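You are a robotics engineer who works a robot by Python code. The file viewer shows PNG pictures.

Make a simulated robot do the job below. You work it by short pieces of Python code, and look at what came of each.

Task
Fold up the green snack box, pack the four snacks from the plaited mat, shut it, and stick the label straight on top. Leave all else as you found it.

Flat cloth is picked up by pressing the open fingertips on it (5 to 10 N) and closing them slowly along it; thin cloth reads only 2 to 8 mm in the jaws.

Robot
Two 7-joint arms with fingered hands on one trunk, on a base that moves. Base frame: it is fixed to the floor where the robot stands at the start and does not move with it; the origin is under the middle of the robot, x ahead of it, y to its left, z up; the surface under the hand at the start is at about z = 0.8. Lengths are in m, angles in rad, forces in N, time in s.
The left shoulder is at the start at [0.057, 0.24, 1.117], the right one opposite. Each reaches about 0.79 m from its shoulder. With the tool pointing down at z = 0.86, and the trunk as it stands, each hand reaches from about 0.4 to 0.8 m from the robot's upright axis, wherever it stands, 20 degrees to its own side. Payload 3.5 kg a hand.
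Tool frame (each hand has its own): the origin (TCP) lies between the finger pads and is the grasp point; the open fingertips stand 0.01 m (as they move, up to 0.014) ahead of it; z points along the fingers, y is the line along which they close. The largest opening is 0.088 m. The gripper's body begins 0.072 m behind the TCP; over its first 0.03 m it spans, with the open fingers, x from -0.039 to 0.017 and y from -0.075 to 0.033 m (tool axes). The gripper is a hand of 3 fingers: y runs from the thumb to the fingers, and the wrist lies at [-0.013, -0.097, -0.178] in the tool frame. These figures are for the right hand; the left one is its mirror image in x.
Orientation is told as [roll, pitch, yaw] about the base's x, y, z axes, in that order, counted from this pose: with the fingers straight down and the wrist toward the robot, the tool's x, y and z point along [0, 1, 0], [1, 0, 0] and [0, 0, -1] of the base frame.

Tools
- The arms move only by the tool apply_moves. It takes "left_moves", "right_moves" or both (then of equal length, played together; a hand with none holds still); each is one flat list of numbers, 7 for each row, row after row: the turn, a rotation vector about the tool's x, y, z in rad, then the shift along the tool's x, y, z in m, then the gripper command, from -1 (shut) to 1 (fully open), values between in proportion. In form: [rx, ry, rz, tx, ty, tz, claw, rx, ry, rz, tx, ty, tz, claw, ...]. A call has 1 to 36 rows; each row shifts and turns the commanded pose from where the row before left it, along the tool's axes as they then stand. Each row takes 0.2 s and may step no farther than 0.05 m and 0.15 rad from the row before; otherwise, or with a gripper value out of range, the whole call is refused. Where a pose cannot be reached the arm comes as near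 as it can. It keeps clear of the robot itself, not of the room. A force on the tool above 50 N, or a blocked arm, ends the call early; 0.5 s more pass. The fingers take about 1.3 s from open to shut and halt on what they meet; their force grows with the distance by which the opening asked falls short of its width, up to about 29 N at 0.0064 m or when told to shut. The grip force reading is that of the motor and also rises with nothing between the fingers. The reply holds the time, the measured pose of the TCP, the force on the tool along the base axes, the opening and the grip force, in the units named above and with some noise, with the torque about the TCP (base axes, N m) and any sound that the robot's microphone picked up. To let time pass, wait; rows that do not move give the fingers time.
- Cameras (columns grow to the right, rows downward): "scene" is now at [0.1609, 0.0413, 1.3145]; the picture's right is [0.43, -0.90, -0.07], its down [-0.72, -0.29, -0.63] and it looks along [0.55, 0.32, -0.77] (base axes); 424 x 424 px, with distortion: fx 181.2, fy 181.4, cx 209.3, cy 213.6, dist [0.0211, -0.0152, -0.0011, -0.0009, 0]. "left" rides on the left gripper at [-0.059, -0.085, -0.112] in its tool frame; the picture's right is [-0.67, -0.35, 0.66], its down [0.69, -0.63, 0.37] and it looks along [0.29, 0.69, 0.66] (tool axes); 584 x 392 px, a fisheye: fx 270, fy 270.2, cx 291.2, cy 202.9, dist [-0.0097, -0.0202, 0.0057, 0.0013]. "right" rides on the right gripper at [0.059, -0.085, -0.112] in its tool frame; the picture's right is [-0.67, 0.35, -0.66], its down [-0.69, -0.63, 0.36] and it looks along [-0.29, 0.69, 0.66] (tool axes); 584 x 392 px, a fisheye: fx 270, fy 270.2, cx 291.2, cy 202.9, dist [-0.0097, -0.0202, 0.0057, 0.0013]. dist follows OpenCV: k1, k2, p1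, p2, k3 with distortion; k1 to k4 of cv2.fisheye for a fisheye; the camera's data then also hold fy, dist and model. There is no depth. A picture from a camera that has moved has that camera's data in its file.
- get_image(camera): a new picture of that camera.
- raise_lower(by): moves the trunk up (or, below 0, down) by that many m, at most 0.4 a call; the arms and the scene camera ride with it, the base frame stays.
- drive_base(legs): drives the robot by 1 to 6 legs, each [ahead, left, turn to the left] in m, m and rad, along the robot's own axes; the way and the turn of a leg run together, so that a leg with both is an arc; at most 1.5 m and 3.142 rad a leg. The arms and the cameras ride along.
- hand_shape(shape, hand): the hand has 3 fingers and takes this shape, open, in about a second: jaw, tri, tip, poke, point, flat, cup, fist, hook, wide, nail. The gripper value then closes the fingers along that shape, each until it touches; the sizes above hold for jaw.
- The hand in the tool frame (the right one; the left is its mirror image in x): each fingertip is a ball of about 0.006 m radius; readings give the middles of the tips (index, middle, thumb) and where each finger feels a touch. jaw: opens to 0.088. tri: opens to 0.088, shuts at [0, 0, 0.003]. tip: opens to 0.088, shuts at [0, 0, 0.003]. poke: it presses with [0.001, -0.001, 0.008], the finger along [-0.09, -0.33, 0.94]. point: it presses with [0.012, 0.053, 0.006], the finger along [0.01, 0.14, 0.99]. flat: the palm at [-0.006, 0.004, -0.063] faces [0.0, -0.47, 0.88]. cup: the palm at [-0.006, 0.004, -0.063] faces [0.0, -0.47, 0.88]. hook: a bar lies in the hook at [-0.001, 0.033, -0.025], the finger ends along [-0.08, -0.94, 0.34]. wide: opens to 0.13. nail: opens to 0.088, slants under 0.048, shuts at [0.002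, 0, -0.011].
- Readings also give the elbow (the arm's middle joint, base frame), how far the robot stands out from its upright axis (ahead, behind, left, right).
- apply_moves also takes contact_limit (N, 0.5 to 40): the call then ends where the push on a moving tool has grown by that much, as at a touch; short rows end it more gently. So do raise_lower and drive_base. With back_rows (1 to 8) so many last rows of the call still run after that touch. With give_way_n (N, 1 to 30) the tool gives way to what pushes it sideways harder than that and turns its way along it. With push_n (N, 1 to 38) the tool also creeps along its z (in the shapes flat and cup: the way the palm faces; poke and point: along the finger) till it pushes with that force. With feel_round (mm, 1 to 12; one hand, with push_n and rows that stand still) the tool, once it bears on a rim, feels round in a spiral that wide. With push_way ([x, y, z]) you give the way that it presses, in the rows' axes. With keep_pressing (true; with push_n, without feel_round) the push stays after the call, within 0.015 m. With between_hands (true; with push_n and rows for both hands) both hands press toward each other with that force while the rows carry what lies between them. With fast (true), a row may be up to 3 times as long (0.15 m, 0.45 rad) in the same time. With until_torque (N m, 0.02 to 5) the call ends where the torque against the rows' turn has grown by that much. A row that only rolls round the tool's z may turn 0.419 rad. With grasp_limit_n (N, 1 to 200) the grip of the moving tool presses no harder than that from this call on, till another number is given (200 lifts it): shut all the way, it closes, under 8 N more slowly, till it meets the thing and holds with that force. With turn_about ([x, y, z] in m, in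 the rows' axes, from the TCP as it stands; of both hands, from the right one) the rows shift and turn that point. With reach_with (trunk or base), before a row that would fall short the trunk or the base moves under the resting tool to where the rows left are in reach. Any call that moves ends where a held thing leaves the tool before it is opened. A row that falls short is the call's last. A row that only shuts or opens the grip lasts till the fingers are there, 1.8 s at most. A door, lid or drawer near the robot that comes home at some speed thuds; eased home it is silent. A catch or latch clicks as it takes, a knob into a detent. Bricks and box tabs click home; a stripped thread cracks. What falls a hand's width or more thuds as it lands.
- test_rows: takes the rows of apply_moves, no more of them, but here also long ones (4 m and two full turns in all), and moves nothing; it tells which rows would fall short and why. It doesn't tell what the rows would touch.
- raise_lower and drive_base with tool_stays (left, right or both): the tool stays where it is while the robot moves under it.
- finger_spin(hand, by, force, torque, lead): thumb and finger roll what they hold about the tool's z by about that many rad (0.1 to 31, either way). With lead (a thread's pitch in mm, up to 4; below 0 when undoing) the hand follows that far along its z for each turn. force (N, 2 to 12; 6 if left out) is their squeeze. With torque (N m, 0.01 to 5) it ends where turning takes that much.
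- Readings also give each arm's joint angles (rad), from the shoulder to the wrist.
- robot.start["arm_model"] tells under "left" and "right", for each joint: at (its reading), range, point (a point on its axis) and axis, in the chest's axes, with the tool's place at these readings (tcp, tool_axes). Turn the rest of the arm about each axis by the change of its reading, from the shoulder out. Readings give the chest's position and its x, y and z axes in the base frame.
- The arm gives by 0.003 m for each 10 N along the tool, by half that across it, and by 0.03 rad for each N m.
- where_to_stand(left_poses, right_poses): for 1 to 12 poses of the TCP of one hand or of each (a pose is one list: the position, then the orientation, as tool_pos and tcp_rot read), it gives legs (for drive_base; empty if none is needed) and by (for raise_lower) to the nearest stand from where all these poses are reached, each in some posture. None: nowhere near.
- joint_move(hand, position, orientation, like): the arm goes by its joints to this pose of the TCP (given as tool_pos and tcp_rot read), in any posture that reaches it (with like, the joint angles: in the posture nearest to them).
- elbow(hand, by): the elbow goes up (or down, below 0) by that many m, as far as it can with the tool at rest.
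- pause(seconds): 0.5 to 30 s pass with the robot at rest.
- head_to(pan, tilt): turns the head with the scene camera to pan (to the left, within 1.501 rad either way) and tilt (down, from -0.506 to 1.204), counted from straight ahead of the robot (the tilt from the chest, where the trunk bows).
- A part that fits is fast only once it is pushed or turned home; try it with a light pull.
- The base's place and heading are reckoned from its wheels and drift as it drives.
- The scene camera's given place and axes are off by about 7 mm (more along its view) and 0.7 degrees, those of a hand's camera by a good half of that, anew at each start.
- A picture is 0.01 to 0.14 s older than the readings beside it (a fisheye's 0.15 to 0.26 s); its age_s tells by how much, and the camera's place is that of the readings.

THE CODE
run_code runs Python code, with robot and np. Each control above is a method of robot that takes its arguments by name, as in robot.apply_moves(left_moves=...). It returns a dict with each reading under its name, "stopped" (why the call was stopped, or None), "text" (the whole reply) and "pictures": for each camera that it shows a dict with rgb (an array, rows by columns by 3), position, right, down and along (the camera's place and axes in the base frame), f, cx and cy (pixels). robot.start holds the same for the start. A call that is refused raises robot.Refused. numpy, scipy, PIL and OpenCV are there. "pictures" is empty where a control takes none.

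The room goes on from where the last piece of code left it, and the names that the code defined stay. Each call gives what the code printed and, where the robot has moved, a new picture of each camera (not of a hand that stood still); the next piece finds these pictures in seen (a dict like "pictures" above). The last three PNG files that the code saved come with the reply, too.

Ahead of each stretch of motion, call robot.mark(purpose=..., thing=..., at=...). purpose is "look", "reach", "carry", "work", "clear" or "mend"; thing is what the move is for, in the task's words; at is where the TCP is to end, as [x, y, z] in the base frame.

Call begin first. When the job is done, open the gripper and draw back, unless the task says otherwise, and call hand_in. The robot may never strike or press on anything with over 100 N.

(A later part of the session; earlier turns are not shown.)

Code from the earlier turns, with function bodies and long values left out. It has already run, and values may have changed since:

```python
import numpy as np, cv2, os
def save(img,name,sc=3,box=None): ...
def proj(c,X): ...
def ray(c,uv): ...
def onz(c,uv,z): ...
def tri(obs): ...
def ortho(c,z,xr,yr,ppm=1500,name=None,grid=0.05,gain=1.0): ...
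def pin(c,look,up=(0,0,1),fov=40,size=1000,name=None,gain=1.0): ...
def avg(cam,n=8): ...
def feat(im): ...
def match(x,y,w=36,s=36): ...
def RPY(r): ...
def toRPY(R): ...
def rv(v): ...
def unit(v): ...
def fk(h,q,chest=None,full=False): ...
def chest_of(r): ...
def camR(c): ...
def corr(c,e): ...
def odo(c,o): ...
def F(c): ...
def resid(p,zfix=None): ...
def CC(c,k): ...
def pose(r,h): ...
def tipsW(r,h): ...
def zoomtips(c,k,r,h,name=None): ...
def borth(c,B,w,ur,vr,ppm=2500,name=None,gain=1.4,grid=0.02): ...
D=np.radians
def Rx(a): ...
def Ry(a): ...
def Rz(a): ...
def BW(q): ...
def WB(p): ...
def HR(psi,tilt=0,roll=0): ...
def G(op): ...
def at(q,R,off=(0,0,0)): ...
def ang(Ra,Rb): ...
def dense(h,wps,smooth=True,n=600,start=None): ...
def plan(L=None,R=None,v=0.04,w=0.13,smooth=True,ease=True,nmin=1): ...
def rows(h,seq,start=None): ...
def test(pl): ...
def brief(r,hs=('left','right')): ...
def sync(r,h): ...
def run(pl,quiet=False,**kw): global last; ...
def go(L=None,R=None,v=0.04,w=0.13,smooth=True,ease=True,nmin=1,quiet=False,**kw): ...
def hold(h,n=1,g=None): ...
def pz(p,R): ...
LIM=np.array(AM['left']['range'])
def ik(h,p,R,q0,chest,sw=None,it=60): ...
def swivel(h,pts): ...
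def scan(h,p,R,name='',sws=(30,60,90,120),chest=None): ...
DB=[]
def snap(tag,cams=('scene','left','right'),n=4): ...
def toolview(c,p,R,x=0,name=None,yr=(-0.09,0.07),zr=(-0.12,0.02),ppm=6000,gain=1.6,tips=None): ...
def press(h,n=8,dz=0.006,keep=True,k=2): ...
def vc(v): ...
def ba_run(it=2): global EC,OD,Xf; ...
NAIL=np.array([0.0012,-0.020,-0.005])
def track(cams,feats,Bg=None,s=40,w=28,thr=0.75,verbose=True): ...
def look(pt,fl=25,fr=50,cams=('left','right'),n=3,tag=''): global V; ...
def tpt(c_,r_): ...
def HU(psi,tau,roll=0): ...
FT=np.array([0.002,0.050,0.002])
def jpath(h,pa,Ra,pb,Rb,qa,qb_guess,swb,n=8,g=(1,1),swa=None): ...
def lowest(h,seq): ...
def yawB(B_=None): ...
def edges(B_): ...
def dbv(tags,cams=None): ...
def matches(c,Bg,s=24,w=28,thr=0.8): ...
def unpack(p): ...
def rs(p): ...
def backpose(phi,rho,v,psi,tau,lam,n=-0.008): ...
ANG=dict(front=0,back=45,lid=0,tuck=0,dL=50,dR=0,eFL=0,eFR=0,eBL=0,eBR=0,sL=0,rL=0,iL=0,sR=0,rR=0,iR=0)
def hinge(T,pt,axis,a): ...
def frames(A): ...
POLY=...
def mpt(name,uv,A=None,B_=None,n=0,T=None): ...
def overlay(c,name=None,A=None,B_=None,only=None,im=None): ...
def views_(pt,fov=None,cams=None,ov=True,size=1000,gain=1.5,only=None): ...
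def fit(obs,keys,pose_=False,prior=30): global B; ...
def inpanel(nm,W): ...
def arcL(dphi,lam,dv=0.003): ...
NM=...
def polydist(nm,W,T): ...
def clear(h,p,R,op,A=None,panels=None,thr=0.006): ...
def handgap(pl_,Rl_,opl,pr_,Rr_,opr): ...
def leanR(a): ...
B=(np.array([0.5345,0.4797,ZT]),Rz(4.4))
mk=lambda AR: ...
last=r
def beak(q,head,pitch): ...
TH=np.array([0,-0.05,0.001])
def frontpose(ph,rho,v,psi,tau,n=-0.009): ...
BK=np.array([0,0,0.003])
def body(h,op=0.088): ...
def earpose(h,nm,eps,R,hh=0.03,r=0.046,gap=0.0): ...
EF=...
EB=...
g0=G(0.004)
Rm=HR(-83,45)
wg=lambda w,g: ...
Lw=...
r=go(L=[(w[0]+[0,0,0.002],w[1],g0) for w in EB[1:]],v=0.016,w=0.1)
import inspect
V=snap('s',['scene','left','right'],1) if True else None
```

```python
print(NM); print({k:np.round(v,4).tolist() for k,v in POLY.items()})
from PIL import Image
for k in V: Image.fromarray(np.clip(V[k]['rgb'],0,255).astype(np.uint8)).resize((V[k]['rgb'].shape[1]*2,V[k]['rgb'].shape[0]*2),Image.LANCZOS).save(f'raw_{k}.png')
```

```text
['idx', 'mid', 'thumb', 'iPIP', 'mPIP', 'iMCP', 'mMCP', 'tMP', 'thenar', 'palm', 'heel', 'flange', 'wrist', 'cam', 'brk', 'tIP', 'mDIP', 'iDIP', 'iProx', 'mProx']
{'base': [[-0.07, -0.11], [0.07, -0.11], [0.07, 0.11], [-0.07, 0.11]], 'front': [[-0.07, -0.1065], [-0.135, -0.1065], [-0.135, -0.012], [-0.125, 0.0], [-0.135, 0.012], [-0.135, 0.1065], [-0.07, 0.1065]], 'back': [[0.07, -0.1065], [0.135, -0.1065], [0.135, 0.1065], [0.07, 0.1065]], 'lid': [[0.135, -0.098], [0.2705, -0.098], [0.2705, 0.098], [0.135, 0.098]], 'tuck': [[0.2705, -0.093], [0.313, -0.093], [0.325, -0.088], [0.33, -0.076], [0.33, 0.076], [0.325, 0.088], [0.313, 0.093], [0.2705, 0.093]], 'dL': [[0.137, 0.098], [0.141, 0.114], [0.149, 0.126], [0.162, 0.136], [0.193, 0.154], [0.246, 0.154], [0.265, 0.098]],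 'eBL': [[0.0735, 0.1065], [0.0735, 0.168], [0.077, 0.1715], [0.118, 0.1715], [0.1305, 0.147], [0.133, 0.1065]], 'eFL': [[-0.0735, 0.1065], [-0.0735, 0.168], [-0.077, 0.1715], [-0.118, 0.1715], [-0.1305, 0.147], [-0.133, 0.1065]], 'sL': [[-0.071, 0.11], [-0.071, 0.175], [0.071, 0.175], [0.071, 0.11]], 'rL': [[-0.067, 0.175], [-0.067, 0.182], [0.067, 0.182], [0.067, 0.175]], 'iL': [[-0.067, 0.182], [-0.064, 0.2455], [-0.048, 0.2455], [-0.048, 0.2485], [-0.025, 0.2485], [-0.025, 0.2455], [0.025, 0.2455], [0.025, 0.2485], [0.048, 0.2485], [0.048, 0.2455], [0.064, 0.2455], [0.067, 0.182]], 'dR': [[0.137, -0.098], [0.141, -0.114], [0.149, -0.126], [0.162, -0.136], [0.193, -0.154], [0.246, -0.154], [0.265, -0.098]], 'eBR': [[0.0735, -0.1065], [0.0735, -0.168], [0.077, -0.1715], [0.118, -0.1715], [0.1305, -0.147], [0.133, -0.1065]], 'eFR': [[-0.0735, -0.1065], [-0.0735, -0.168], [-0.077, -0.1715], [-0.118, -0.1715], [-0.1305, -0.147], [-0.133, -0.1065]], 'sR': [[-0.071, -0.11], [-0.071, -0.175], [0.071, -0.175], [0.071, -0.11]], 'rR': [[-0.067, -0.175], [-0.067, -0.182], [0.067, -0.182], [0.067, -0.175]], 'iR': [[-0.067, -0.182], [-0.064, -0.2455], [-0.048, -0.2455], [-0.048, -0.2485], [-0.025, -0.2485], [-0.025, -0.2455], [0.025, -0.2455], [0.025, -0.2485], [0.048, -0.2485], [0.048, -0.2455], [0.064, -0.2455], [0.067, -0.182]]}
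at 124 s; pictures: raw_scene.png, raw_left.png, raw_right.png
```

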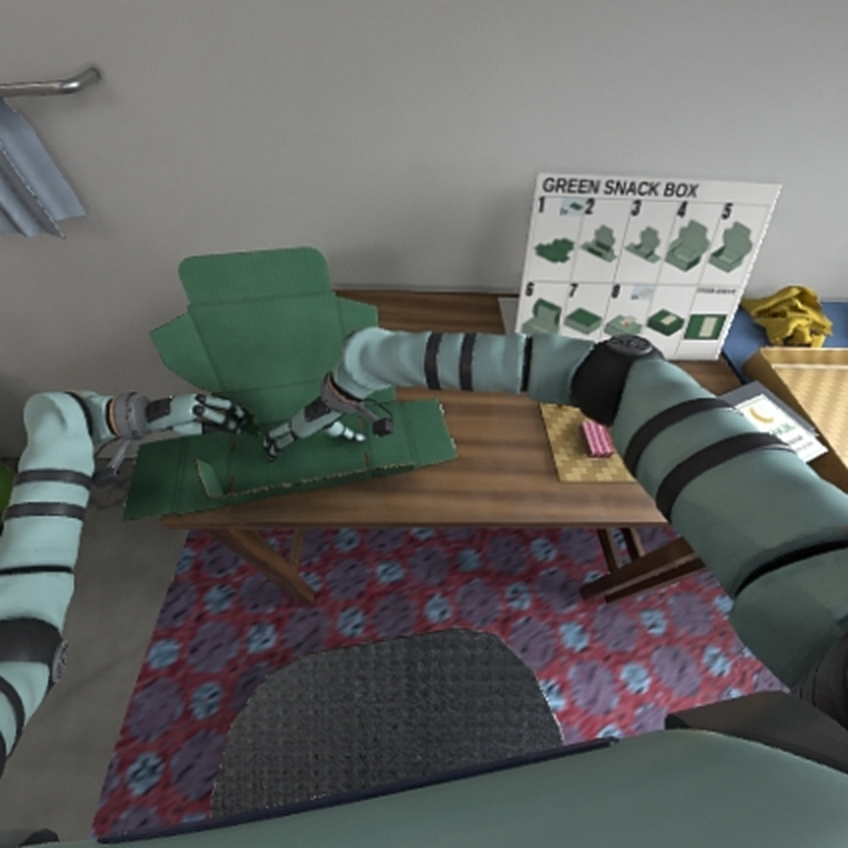

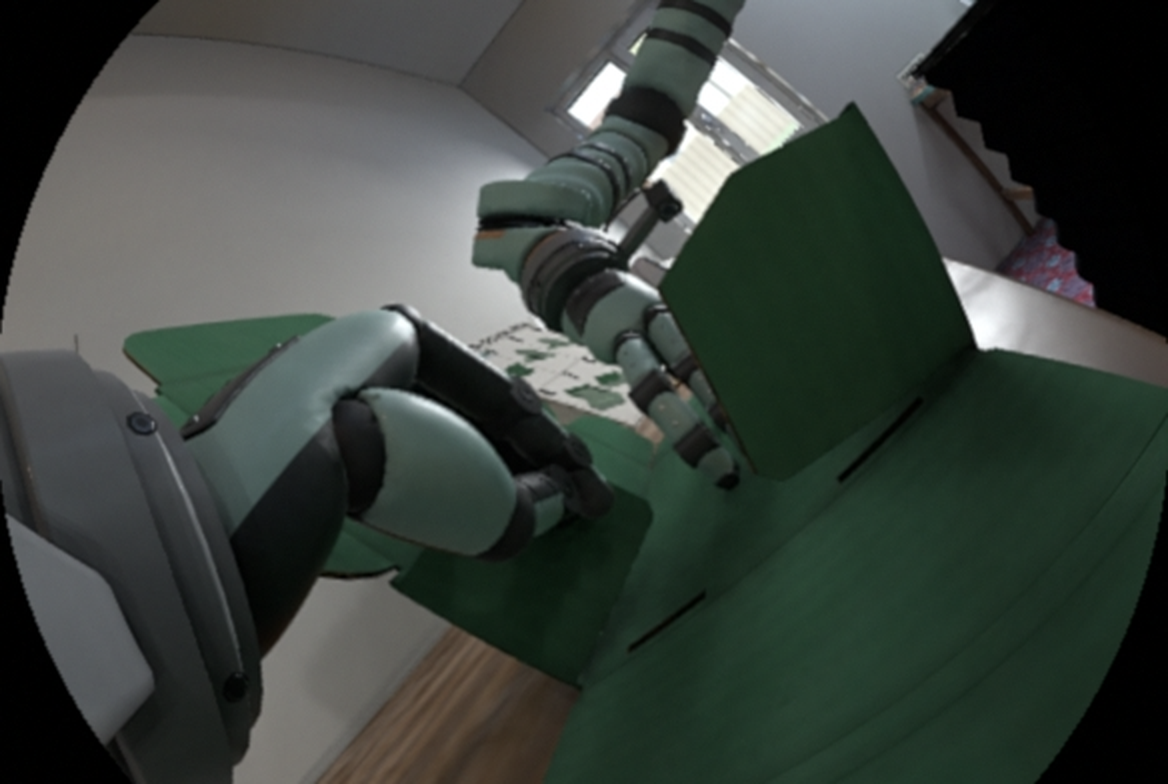

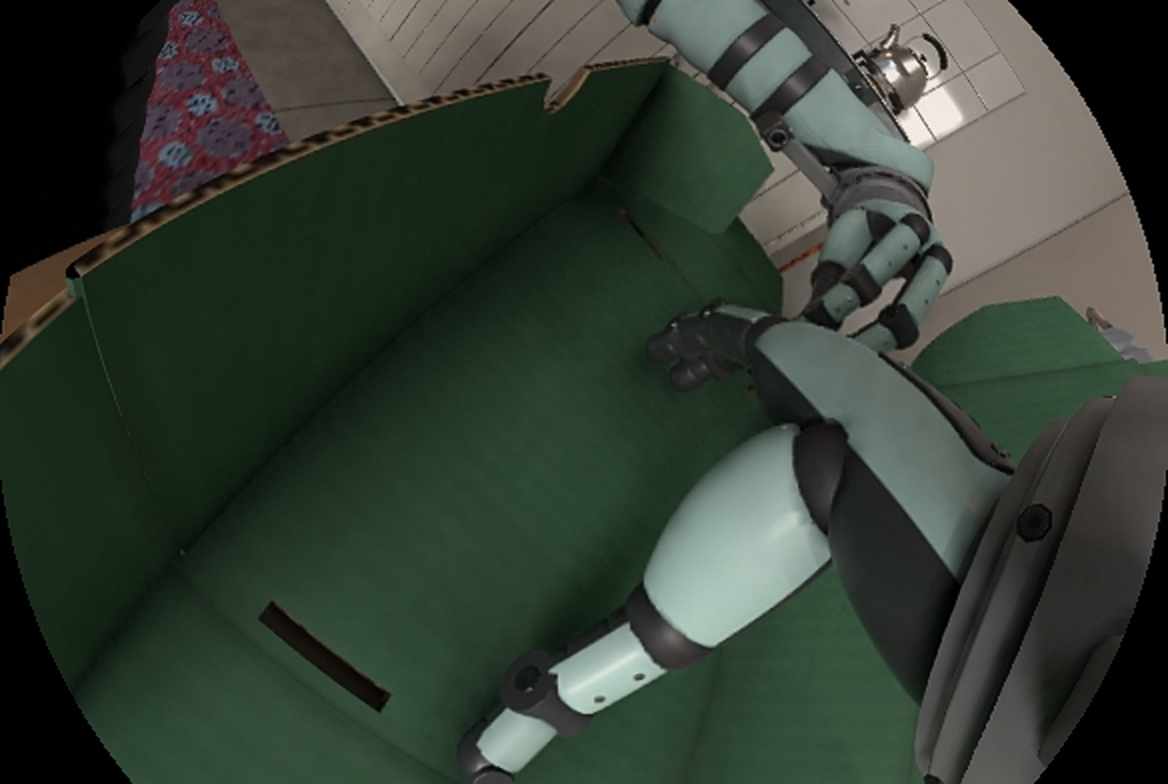

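```python
print([ (i,t) for i,(t,d,l) in enumerate(DB)][-15:])
c=V['scene'];print(c['position'])
for z in (0,0.4,0.7): print(z,onz(c,(2,245),z))
print(LIM)
CH=chest_of(last)
def fpose(q,R,op): # fingertip centre at q (box frame)
    return (at(q,R,(0,op/2+0.006,0.0025)),R,G(op))
for nm,(q,psi,t,op) in dict(pre=((0,0.275,-0.016),-72,66,0.088),inn=((0,0.228,-0.012),-72,66,0.088),up=((0,0.117,0.115),-85,48,0.088),hor=((0,0.055,0.075),-90,29,0.06),end=((0,0.096,0.025),-90,0,0.01)).items():
    p,R,g=fpose(q,HR(psi,t),op);scan('left',p,R,nm,sws=(20,40,60,80,100))
print(np.degrees(swivel('left',fk('left',np.array(last['left_joint angles']),CH,True)[2])))
```

```text
[(13, 'b90'), (14, 'in'), (15, 'b97'), (16, 'b122'), (17, 'brel'), (18, 'b145'), (19, 'brel2'), (20, 'prefront'), (21, 'f100'), (22, 'f130'), (23, 'f140'), (24, 'preear'), (25, 'eFL'), (26, 'eBL'), (27, 's')]
[0.2171 0.3499 1.31  ]
0 [0.9939 1.7528 0.    ]
0.4 [0.7567 1.3244 0.4   ]
0.7 [0.5788 1.0031 0.7   ]
[[-1.1519  2.9671]
 [-0.4014  2.5656]
 [-2.5656  2.5656]
 [ 0.0349  2.5133]
 [-2.8623  2.8623]
 [-2.8623  2.8623]
 [-3.002   3.002 ]]
pre
  sw 20 e0.016 [ 0.79  0.76 -2.66  0.19  0.51  2.82 -0.47] elb [0.28 0.78 0.92] wr [0.42 0.95 0.74] 
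  sw 40 e0.031 [ 0.79  0.71 -3.    0.16  0.7   3.   -0.61] elb [0.27 0.78 0.91] wr [0.43 0.93 0.73] 
  sw 60 e0.016 [ 0.79  0.7   2.96  0.17  0.89  3.14 -0.74] elb [0.28 0.78 0.92] wr [0.42 0.95 0.74] 
  sw 80 e0.016 [ 0.77  0.68  2.62  0.14  1.25  3.14 -0.71] elb [0.27 0.79 0.92] wr [0.42 0.95 0.74] 
  sw 100 e0.016 [ 0.75  0.67  2.28  0.14  1.61  3.14 -0.68] elb [0.27 0.79 0.93] wr [0.42 0.95 0.74] 
inn
  sw 20 e0.000 [ 0.54  0.54  0.53  0.45  2.93 -2.52 -1.03] elb [0.26 0.76 0.89] wr [0.44 0.92 0.73] 
  sw 40 e0.000 [ 0.52  0.61  0.2   0.45 -3.13 -2.38 -1.18] elb [0.26 0.77 0.9 ] wr [0.44 0.92 0.73] 
  sw 60 e0.000 [ 0.52  0.69 -0.14  0.44 -2.87 -2.29 -1.3 ] elb [0.26 0.78 0.9 ] wr [0.44 0.92 0.73] 
  sw 80 e0.000 [ 0.54  0.76 -0.49  0.45 -2.58 -2.23 -1.41] elb [0.26 0.79 0.91] wr [0.44 0.92 0.73] OK
  sw 100 e0.000 [ 0.59  0.82 -0.86  0.45 -2.26 -2.22 -1.5 ] elb [0.27 0.79 0.92] wr [0.44 0.92 0.73] OK
up
  sw 20 e0.000 [ 0.42  0.46  0.39  1.5   2.57 -2.1  -0.54] elb [0.23 0.74 0.86] wr [0.5  0.82 0.93] OK
  sw 40 e0.000 [ 0.36  0.68  0.15  1.49  2.66 -1.78 -0.8 ] elb [0.21 0.79 0.89] wr [0.5  0.82 0.93] OK
  sw 60 e0.000 [ 0.36  0.91 -0.11  1.49  2.84 -1.53 -1.06] elb [0.21 0.83 0.94] wr [0.5  0.82 0.93] OK
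  sw 80 e0.000 [ 0.43  1.14 -0.42  1.5   3.1  -1.36 -1.34] elb [0.22 0.86 0.99] wr [0.5  0.82 0.93] 
  sw 100 e0.000 [ 0.64  1.33 -0.86  1.51 -2.85 -1.28 -1.63] elb [0.24 0.88 1.05] wr [0.5  0.82 0.93] OK
hor
  sw 20 e0.000 [ 0.51  0.42  0.21  1.64  2.26 -2.11 -0.4 ] elb [0.26 0.72 0.87] wr [0.53 0.74 0.97] OK
  sw 40 e0.000 [ 0.49  0.67 -0.03  1.64  2.3  -1.74 -0.61] elb [0.25 0.78 0.9 ] wr [0.53 0.74 0.97] OK
  sw 60 e0.000 [ 0.53  0.91 -0.29  1.64  2.43 -1.42 -0.83] elb [0.25 0.82 0.95] wr [0.53 0.74 0.97] OK
  sw 80 e0.000 [ 0.67  1.14 -0.63  1.65  2.64 -1.15 -1.08] elb [0.26 0.85 1.01] wr [0.53 0.74 0.97] OK
  sw 100 e0.000 [ 0.96  1.3  -1.11  1.67  2.98 -0.96 -1.42] elb [0.29 0.86 1.07] wr [0.53 0.74 0.97] 
end
  sw 20 e0.000 [ 0.58  0.4   0.11  1.75  2.02 -2.45 -0.09] elb [0.28 0.7  0.87] wr [0.53 0.68 1.01] OK
  sw 40 e0.000 [ 0.58  0.66 -0.12  1.75  1.99 -2.03 -0.26] elb [0.28 0.77 0.91] wr [0.53 0.68 1.01] OK
  sw 60 e0.000 [ 0.65  0.91 -0.39  1.75  2.03 -1.65 -0.4 ] elb [0.28 0.81 0.96] wr [0.53 0.68 1.01] OK
  sw 80 e0.000 [ 0.82  1.13 -0.73  1.76  2.11 -1.3  -0.55] elb [0.29 0.84 1.03] wr [0.53 0.68 1.01] OK
  sw 100 e0.000 [ 1.15  1.28 -1.23  1.77  2.27 -0.98 -0.76] elb [0.31 0.85 1.1 ] wr [0.53 0.68 1.01] OK
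27.84133630183208
at 124 s; pictures: none, as the robot has not moved
```

```python
q0=np.array(last['left_joint angles'])
for psi in (-50,-60,-70,-80):
  for t in (45,52,60):
    for ro in (-15,0,15):
        o=[]
        for q in ((0,0.268,-0.014),(0,0.228,-0.012)):
            p,R,g=fpose(q,HR(psi,t,ro),0.088)
            q2,e,pts=ik('left',p,R,q0,CH,D(30));o.append('%.3f %s'%(e,np.round(q2[3:],2)))
        P_,r_=body('left',0.088);W=WB(p+P_@R.T)
        print(psi,t,ro,o,'iPIP',np.round(W[3],3),'mPIP',np.round(W[4],3))
```

```text
-50 45 -15 ['0.000 [ 1.31  2.37 -1.7  -0.82]', '0.000 [ 1.45  2.3  -1.57 -0.83]'] iPIP [-0.022  0.248  0.003] mPIP [-0.001  0.259  0.015]
-50 45 0 ['0.000 [ 1.35  2.34 -1.65 -1.08]', '0.000 [ 1.49  2.26 -1.52 -1.09]'] iPIP [-0.025  0.245  0.002] mPIP [-0.006  0.254  0.019]
-50 45 15 ['0.000 [ 1.39  2.32 -1.59 -1.35]', '0.000 [ 1.52  2.24 -1.47 -1.35]'] iPIP [-0.028  0.243 -0.001] mPIP [-0.013  0.249  0.021]
-50 52 -15 ['0.000 [ 1.23  2.48 -1.69 -0.93]', '0.000 [ 1.37  2.42 -1.55 -0.95]'] iPIP [-0.024  0.248 -0.   ] mPIP [-0.004  0.262  0.012]
-50 52 0 ['0.000 [ 1.23  2.48 -1.68 -1.19]', '0.000 [ 1.38  2.41 -1.55 -1.21]'] iPIP [-0.026  0.246 -0.002] mPIP [-0.009  0.257  0.016]
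-50 52 15 ['0.000 [ 1.24  2.48 -1.68 -1.44]', '0.000 [ 1.39  2.41 -1.54 -1.46]'] iPIP [-0.028  0.245 -0.004] mPIP [-0.015  0.252  0.018]
-50 60 -15 ['0.000 [ 1.12  2.63 -1.71 -1.05]', '0.000 [ 1.27  2.58 -1.56 -1.09]'] iPIP [-0.025  0.248 -0.004] mPIP [-0.007  0.264  0.008]
-50 60 0 ['0.000 [ 1.08  2.66 -1.76 -1.29]', '0.000 [ 1.24  2.6  -1.61 -1.33]'] iPIP [-0.027  0.247 -0.006] mPIP [-0.011  0.26   0.012]
-50 60 15 ['0.000 [ 1.05  2.67 -1.81 -1.53]', '0.000 [ 1.21  2.61 -1.66 -1.56]'] iPIP [-0.028  0.247 -0.009] mPIP [-0.016  0.256  0.014]
-60 45 -15 ['0.000 [ 1.09  2.49 -1.96 -0.79]', '0.000 [ 1.26  2.42 -1.82 -0.79]'] iPIP [-0.018  0.251  0.003] mPIP [0.005 0.259 0.015]
-60 45 0 ['0.000 [ 1.14  2.46 -1.9  -1.05]', '0.000 [ 1.31  2.39 -1.77 -1.05]'] iPIP [-0.022  0.249  0.002] mPIP [-0.002  0.255  0.019]
-60 45 15 ['0.000 [ 1.19  2.44 -1.85 -1.32]', '0.000 [ 1.35  2.37 -1.71 -1.32]'] iPIP [-0.024  0.248 -0.001] mPIP [-0.009  0.251  0.021]
-60 52 -15 ['0.000 [ 1.    2.6  -1.97 -0.87]', '0.000 [ 1.18  2.53 -1.82 -0.89]'] iPIP [-0.02   0.252 -0.   ] mPIP [0.002 0.262 0.012]
-60 52 0 ['0.000 [ 1.01  2.6  -1.96 -1.13]', '0.000 [ 1.19  2.53 -1.81 -1.14]'] iPIP [-0.022  0.251 -0.002] mPIP [-0.004  0.258  0.016]
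-60 52 15 ['0.000 [ 1.02  2.6  -1.95 -1.38]', '0.000 [ 1.2   2.53 -1.8  -1.4 ]'] iPIP [-0.024  0.25  -0.004] mPIP [-0.01   0.254  0.018]
-60 60 -15 ['0.000 [ 0.88  2.74 -2.   -0.95]', '0.000 [ 1.08  2.67 -1.84 -0.99]'] iPIP [-0.021  0.253 -0.004] mPIP [-0.     0.264  0.008]
-60 60 0 ['0.000 [ 0.82  2.77 -2.06 -1.19]', '0.000 [ 1.03  2.7  -1.89 -1.23]'] iPIP [-0.023  0.252 -0.006] mPIP [-0.005  0.261  0.012]
-60 60 15 ['0.000 [ 0.78  2.79 -2.11 -1.43]', '0.000 [ 1.    2.72 -1.93 -1.46]'] iPIP [-0.024  0.251 -0.009] mPIP [-0.011  0.258  0.014]
-70 45 -15 ['0.000 [ 0.83  2.63 -2.24 -0.75]', '0.000 [ 1.04  2.55 -2.08 -0.74]'] iPIP [-0.014  0.254  0.003] mPIP [0.01  0.258 0.015]
-70 45 0 ['0.000 [ 0.89  2.59 -2.17 -1.01]', '0.000 [ 1.1   2.52 -2.02 -1.01]'] iPIP [-0.018  0.253  0.002] mPIP [0.003 0.255 0.019]
-70 45 15 ['0.000 [ 0.95  2.57 -2.11 -1.28]', '0.000 [ 1.14  2.5  -1.97 -1.28]'] iPIP [-0.021  0.252 -0.001] mPIP [-0.005  0.252  0.021]
-70 52 -15 ['0.000 [ 0.7   2.74 -2.27 -0.8 ]', '0.000 [ 0.95  2.66 -2.09 -0.82]'] iPIP [-0.015  0.255 -0.   ] mPIP [0.008 0.261 0.012]
-70 52 0 ['0.000 [ 0.71  2.74 -2.26 -1.06]', '0.000 [ 0.96  2.66 -2.08 -1.07]'] iPIP [-0.018  0.254 -0.002] mPIP [0.002 0.258 0.016]
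-70 52 15 ['0.000 [ 0.73  2.73 -2.25 -1.32]', '0.000 [ 0.97  2.65 -2.07 -1.33]'] iPIP [-0.02   0.253 -0.004] mPIP [-0.006  0.256  0.018]
-70 60 -15 ['0.000 [ 0.51  2.9  -2.37 -0.86]', '0.000 [ 0.82  2.8  -2.13 -0.88]'] iPIP [-0.017  0.256 -0.004] mPIP [0.006 0.264 0.008]
-70 60 0 ['0.000 [ 0.35  2.95 -2.48 -1.1 ]', '0.000 [ 0.76  2.83 -2.2  -1.12]'] iPIP [-0.018  0.255 -0.006] mPIP [0.    0.262 0.012]
-70 60 15 ['0.001 [ 0.2   3.04 -2.57 -1.37]', '0.000 [ 0.72  2.85 -2.25 -1.36]'] iPIP [-0.02   0.255 -0.009] mPIP [-0.006  0.26   0.014]
-80 45 -15 ['0.000 [ 0.36  2.77 -2.59 -0.75]', '0.000 [ 0.77  2.69 -2.37 -0.69]'] iPIP [-0.009  0.256  0.003] mPIP [0.015 0.255 0.015]
-80 45 0 ['0.000 [ 0.52  2.74 -2.49 -0.99]', '0.000 [ 0.84  2.66 -2.3  -0.96]'] iPIP [-0.013  0.256  0.002] mPIP [0.008 0.254 0.019]
-80 45 15 ['0.000 [ 0.63  2.71 -2.42 -1.24]', '0.000 [ 0.9   2.64 -2.24 -1.23]'] iPIP [-0.016  0.255 -0.001] mPIP [-0.001  0.253  0.021]
-80 52 -15 ['0.048 [ 0.3   3.77 -2.33 -1.02]', '0.000 [ 0.63  2.81 -2.42 -0.74]'] iPIP [-0.01   0.257 -0.   ] mPIP [0.014 0.259 0.012]
-80 52 0 ['0.027 [ 0.36  3.57 -2.4  -1.2 ]', '0.000 [ 0.64  2.81 -2.41 -1.  ]'] iPIP [-0.013  0.257 -0.002] mPIP [0.007 0.258 0.016]
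-80 52 15 ['0.050 [ 0.52  3.81 -2.1  -1.75]', '0.000 [ 0.66  2.8  -2.39 -1.25]'] iPIP [-0.016  0.257 -0.004] mPIP [-0.001  0.256  0.018]
-80 60 -15 ['0.065 [ 0.37  4.32 -2.32 -1.11]', '0.000 [ 0.38  2.98 -2.55 -0.78]'] iPIP [-0.012  0.258 -0.004] mPIP [0.012 0.262 0.008]
-80 60 0 ['0.018 [ 0.2   4.44 -2.54 -1.27]', '0.026 [ 0.23  3.05 -2.68 -1.  ]'] iPIP [-0.013  0.258 -0.006] mPIP [0.006 0.261 0.012]
-80 60 15 ['0.088 [ 0.26  4.36 -2.4  -1.51]', '0.050 [ 0.16  4.08 -2.53 -1.43]'] iPIP [-0.015  0.258 -0.009] mPIP [-0.     0.26   0.014]
at 124 s; pictures: none, as the robot has not moved
```

```python
pl=plan(L=[fpose((0.034,0.125,0.043),HR(-88,45),0.004),fpose((0.022,0.19,0.048),HR(-76,47),0.015),fpose((0.008,0.25,0.04),HR(-62,51),0.05),fpose((0.0,0.268,0.01),HR(-58,54),0.08),fpose((0,0.263,-0.015),HR(-58,55),0.088)],v=0.025,w=0.1)
A=dict(ANG,eBL=0,eFL=73,back=79)
for p,R,g in pl['left']: print(np.round(WB(p),3),round(g,2),clear('left',p,R,(g+1)*0.044,A,['sL','rL','iL','eFL','dL','lid','front'],0.008))
r=test(pl)
```

```text
[0.036 0.091 0.041] -0.91 []
[0.035 0.114 0.04 ] -0.91 []
[0.033 0.136 0.039] -0.89 []
[0.03  0.159 0.039] -0.81 []
[0.024 0.181 0.04 ] -0.73 []
[0.019 0.203 0.04 ] -0.63 []
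[0.013 0.225 0.037] -0.4 []
[0.007 0.246 0.03 ] -0.18 []
[-0.     0.265  0.02 ] 0.07 []
[-0.008  0.28   0.005] 0.38 []
[-0.014  0.291 -0.014] 0.66 []
[-0.016  0.292 -0.037] 0.89 []
[-0.016  0.291 -0.049] 0.97 []
[-0.016  0.289 -0.055] 1.0 []
every row is in reach
left fingertips at the last pose, as now bent (base frame): [[0.488, 0.763, 0.742], [0.503, 0.766, 0.747], [0.495, 0.763, 0.751]]
at 124 s; pictures: scene
```

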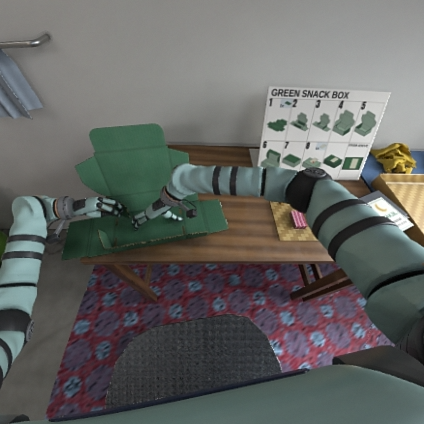

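```python
robot.mark(purpose='reach',thing='green snack box: left side wall',at=pl['left'][-1][0].tolist())
r=run(pl)
V=snap('presL')
ANG.update(eBL=75,back=78,dL=5)
views_(BW((0,0.12,0.03)),fov=dict(scene=55,left=95,right=70))
```

```text
t 126.9 stopped: None {}
  left tcpB [-0.016   0.2878 -0.0573] err [ 0.4 -1.3 -2.8] 0.005 F [ 0.1  0.3 -0.5] open 0.0798 0.1 elbow [0.1696, 0.7586, 0.8589]
    tipsB [[-0.0043, 0.2603, -0.0229], [0.0072, 0.2687, -0.023], [-0.028, 0.3083, -0.0972]] q [0.225, 0.499, 0.536, 1.026, 2.632, -1.916, -1.176]
   > right_touch: [-, [-0.0074, 0.0757, -0.0061], [0.0016, -0.0717, -0.0097]]
   > left joints allow a turn about the tool's z of: [2.793, -1.396]
at 128 s; pictures: scene, left, v_scene.png, v_left.png, v_right.png
```

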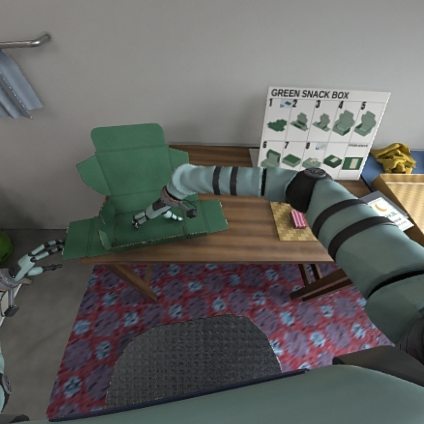

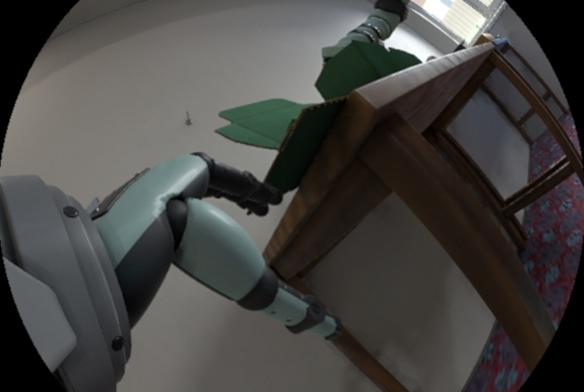

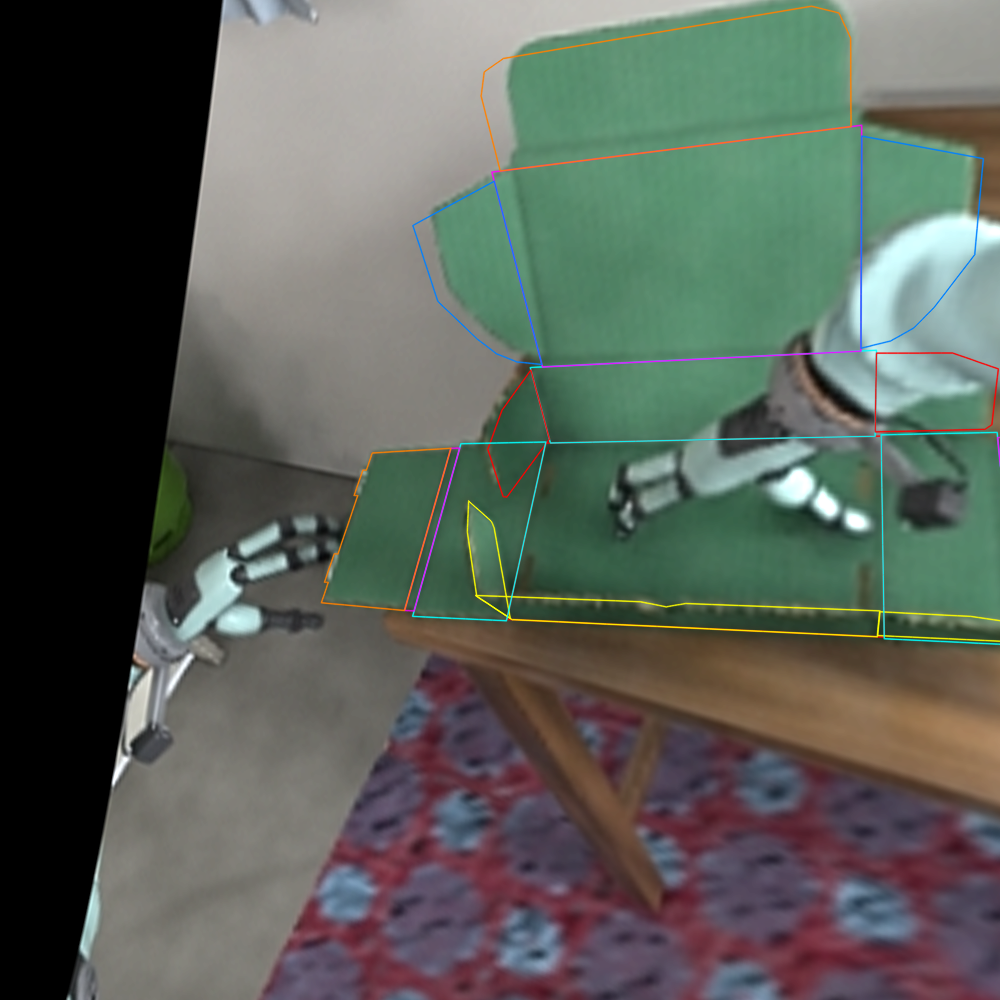

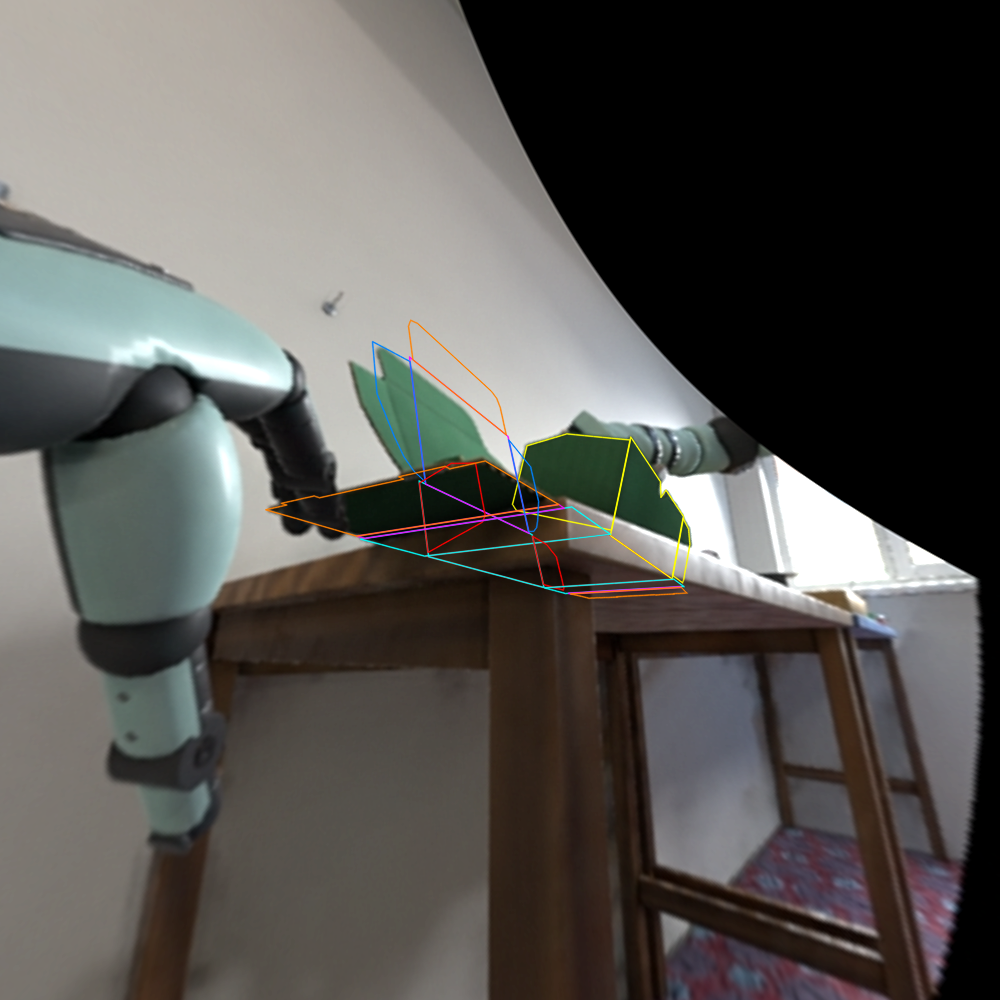

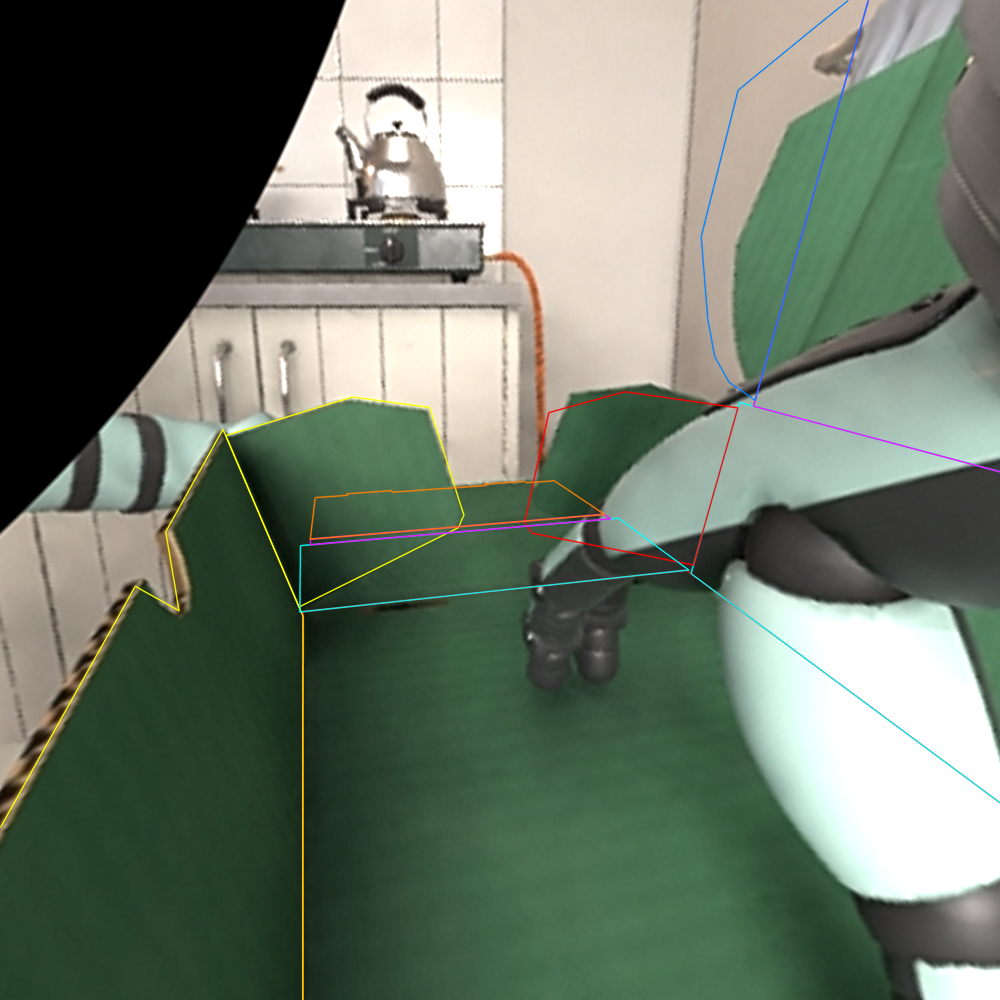

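```python
obs=[('right','eBL',(0.118,0.1715),(572,394)),('right','eBL',(0.1305,0.147),(650,384)),('right','dL',(0.193,0.154),(790,123)),
('left','dL',(0.246,0.154),(350,362)),('left','lid',(0.2705,0.098),(381,378)),('scene','lid',(0.2705,0.098),(512,168)),('scene','dL',(0.246,0.154),(433,212)),('scene','dR',(0.246,-0.154),(975,148)),
('right','eFL',(-0.1305,0.147),(352,398)),('right','eFL',(-0.118,0.1715),(429,408)),('right','front',(-0.135,0.1065),(224,430)),('left','front',(-0.135,0.1065),(631,437)),('left','iL',(0.064,0.2455),(268,509)),('left','iL',(-0.064,0.2455),(485,461)),('scene','iL',(-0.064,0.2455),(323,601)),('scene','iL',(0.064,0.2455),(373,452))]
fit(obs,['back','lid','eBL','dL','front','eFL'],pose_=True)
views_(BW((0,0.12,0.03)),fov=dict(scene=55,left=95,right=70),cams=['right','scene'])
```

```text
{'back': np.float64(70.1), 'lid': np.float64(-4.0), 'eBL': np.float64(79.9), 'dL': np.float64(8.1), 'front': np.float64(75.2), 'eFL': np.float64(72.8)} [0.534  0.4761 0.802 ] 4.61 res mm [ 0.1  0.3 59.1  1.4  1.7 11.5  5.2  6.2  0.1  0.6  1.1  0.9  0.6  0.5  1.7  0.5]
at 128 s; pictures: v_right.png, v_scene.png
```

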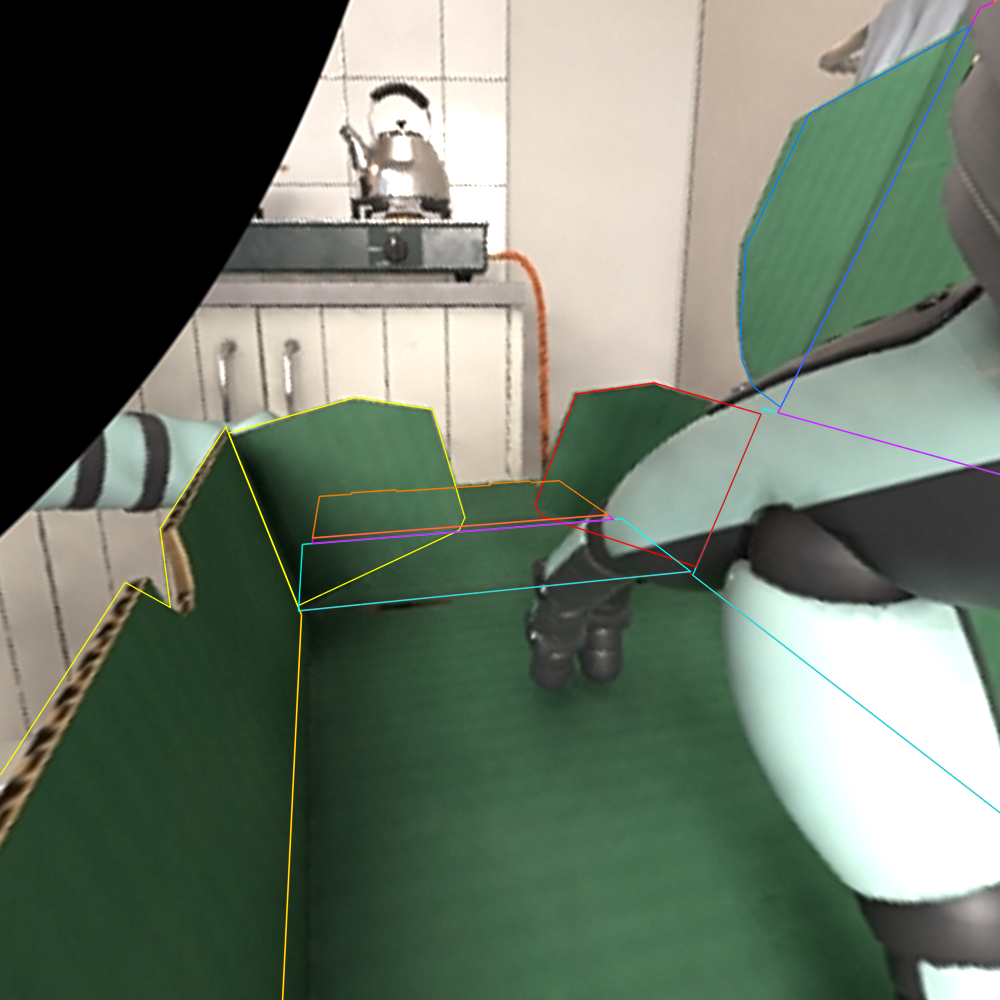

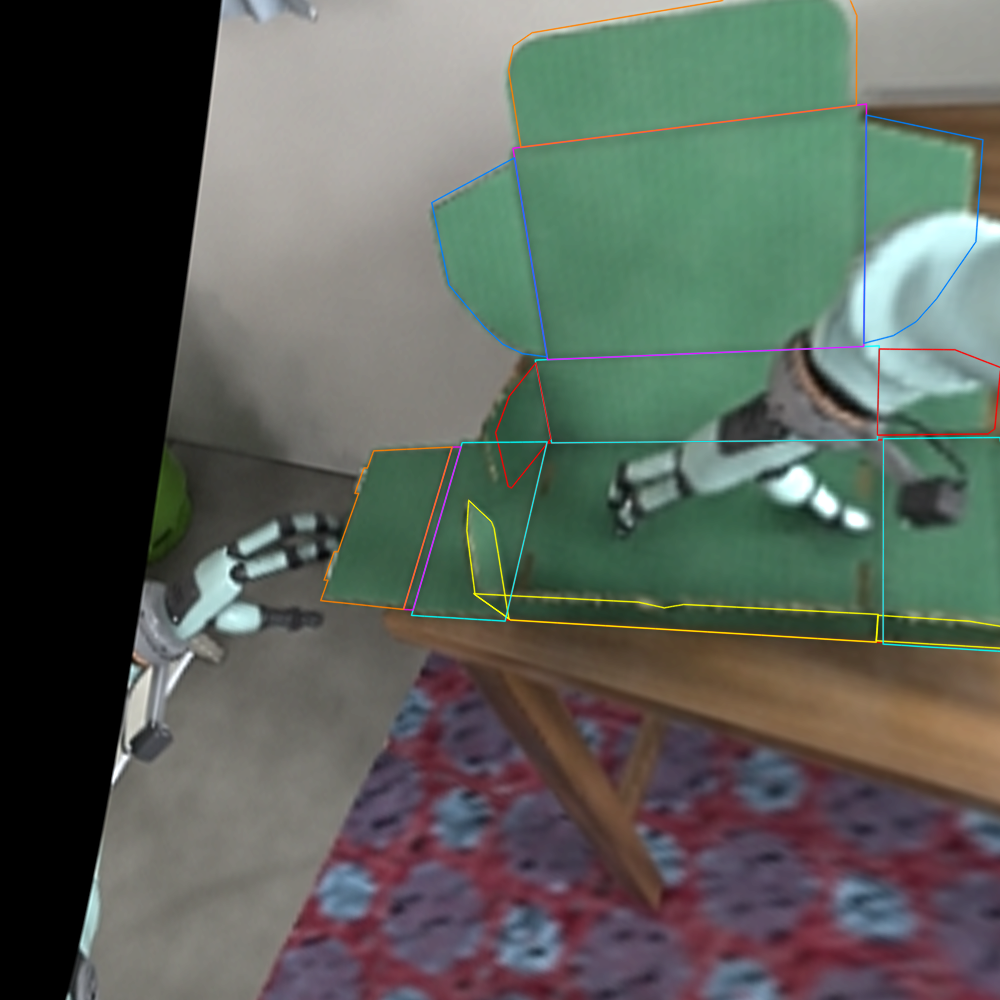

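```python
obs=[('right','eBL',(0.118,0.1715),(576,393)),('right','eBL',(0.1305,0.147),(654,383)),('right','dL',(0.246,0.154),(793,122)),
('left','dL',(0.246,0.154),(350,362)),('left','lid',(0.2705,0.098),(381,378)),
('right','eFL',(-0.1305,0.147),(355,398)),('right','eFL',(-0.118,0.1715),(432,408)),('right','front',(-0.135,0.1065),(228,429)),('right','front',(-0.135,0.012),(170,528)),('right','front',(-0.135,-0.012),(139,586)),('left','front',(-0.135,0.1065),(631,437)),('left','iL',(0.064,0.2455),(268,509)),('left','iL',(-0.064,0.2455),(485,461)),('scene','iL',(-0.064,0.2455),(323,601)),('scene','iL',(0.064,0.2455),(373,452))]
fit(obs,['back','lid','eBL','dL','front','eFL'],pose_=True)
sync(last,'left')
def arc(phi,r): return (0,0.11+r*np.cos(D(phi)),r*np.sin(D(phi)))
W=[fpose((0,0.243,-0.015),HR(-58,55),0.088),fpose(arc(-2,0.122),HR(-59,55),0.088),fpose(arc(15,0.119),HR(-63,55),0.088),fpose(arc(35,0.116),HR(-70,54),0.088),fpose(arc(55,0.115),HR(-78,52),0.088),fpose(arc(72,0.115),HR(-85,48),0.088),fpose(arc(86,0.115),HR(-90,44),0.088)]
pl=plan(L=W,v=0.016,w=0.08)
for p,R,g in pl['left']:
    P_,r_=body('left',0.088);Wb=WB(p+P_@R.T);print(np.round(Wb[0],3),'thumb',np.round(Wb[2],3),'cam',np.round(Wb[13],3),'thenar',np.round(Wb[8],3))
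r=test(pl)
```

```text
{'back': np.float64(70.2), 'lid': np.float64(-4.1), 'eBL': np.float64(78.4), 'dL': np.float64(9.0), 'front': np.float64(75.0), 'eFL': np.float64(71.4)} [0.5361 0.4758 0.802 ] 5.33 res mm [0.2 0.3 7.1 2.7 0.4 0.4 0.3 0.6 0.4 0.2 0.4 0.4 1.1 1.1 0.6]
[-0.004  0.255 -0.017] thumb [-0.03   0.307 -0.099] cam [-0.149  0.376 -0.065] thenar [-0.054  0.338 -0.044]
[-0.004  0.24  -0.014] thumb [-0.031  0.292 -0.096] cam [-0.15   0.361 -0.062] thenar [-0.054  0.324 -0.042]
[-0.005  0.23  -0.004] thumb [-0.03   0.282 -0.085] cam [-0.148  0.353 -0.052] thenar [-0.053  0.314 -0.031]
[-0.005  0.226  0.01 ] thumb [-0.029  0.28  -0.071] cam [-0.144  0.354 -0.037] thenar [-0.05   0.312 -0.017]
[-0.005  0.224  0.025] thumb [-0.027  0.278 -0.056] cam [-0.14   0.356 -0.022] thenar [-0.048  0.311 -0.002]
[-0.005  0.22   0.039] thumb [-0.025  0.275 -0.042] cam [-0.135  0.357 -0.008] thenar [-0.045  0.309  0.012]
[-0.005  0.213  0.052] thumb [-0.023  0.269 -0.028] cam [-0.129  0.356  0.007] thenar [-0.041  0.304  0.026]
[-0.005  0.205  0.065] thumb [-0.021  0.263 -0.015] cam [-0.123  0.354  0.02 ] thenar [-0.037  0.297  0.039]
[-0.005  0.196  0.076] thumb [-0.018  0.255 -0.003] cam [-0.115  0.351  0.034] thenar [-0.032  0.29   0.052]
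[-0.005  0.185  0.087] thumb [-0.015  0.246  0.008] cam [-0.108  0.346  0.047] thenar [-0.028  0.28   0.064]
[-0.005  0.173  0.096] thumb [-0.012  0.235  0.018] cam [-0.099  0.34   0.059] thenar [-0.023  0.27   0.075]
[-0.005  0.16   0.104] thumb [-0.009  0.225  0.028] cam [-0.09   0.333  0.072] thenar [-0.017  0.258  0.085]
[-0.005  0.146  0.11 ] thumb [-0.006  0.214  0.036] cam [-0.08   0.324  0.084] thenar [-0.012  0.245  0.094]
[-0.005  0.131  0.113] thumb [-0.003  0.201  0.042] cam [-0.071  0.313  0.095] thenar [-0.007  0.231  0.102]
[-0.005  0.122  0.115] thumb [-0.001  0.194  0.045] cam [-0.066  0.307  0.101] thenar [-0.004  0.223  0.106]
[-0.005  0.118  0.115] thumb [-0.     0.191  0.046] cam [-0.064  0.304  0.103] thenar [-0.003  0.219  0.107]
every row is in reach
left fingertips at the last pose, as now bent (base frame): [[0.52, 0.596, 0.913], [0.535, 0.594, 0.915], [0.518, 0.667, 0.848]]
at 130 s; pictures: scene
```

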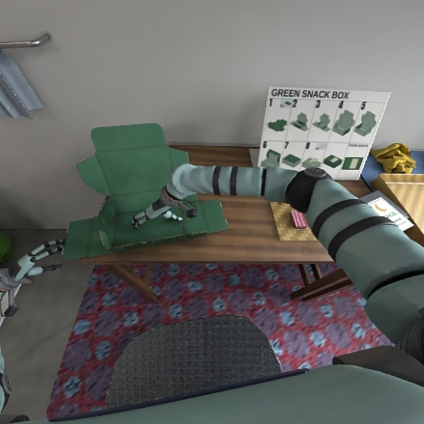

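```python
W=[fpose((0,0.243,-0.015),HR(-58,55),0.088),fpose(arc(-2,0.121),HR(-59,55),0.088),fpose(arc(15,0.114),HR(-63,55),0.088),fpose(arc(35,0.108),HR(-70,54),0.088),fpose(arc(55,0.107),HR(-78,52),0.088),fpose(arc(72,0.107),HR(-85,48),0.088),fpose(arc(84,0.107),HR(-90,44),0.088)]
pl=plan(L=W,v=0.016,w=0.08)
robot.mark(purpose='work',thing='green snack box: left side wall',at=pl['left'][-1][0].tolist())
r=run(pl)
V=snap('sL85')
ANG.update(sL=78,rL=12,iL=12,eBL=84,eFL=82)
views_(BW((0,0.11,0.06)),fov=dict(scene=45,left=80,right=70))
```

```text
t 133.8 stopped: None {}
  left tcpB [-0.0008  0.1612  0.0739] err [-1.   2.2  0.4] 0.004 F [-0.3  1.1  0.8] open 0.0811 0.1 elbow [0.232, 0.7828, 0.894]
    tipsB [[-0.0054, 0.124, 0.107], [0.0083, 0.1229, 0.107], [-0.0008, 0.198, 0.0379]] q [0.426, 0.672, 0.168, 1.442, 2.674, -1.963, -0.7]
   > left_touch: [-, [0.0061, 0.0527, 0.0097], -]
   > right_touch: [-, [-0.0076, 0.0749, -0.0066], [0.0026, -0.0712, -0.0088]]
   > left joints allow a turn about the tool's z of: [0.349, -3.142]
at 135 s; pictures: scene, left, v_scene.png, v_left.png, v_right.png
```

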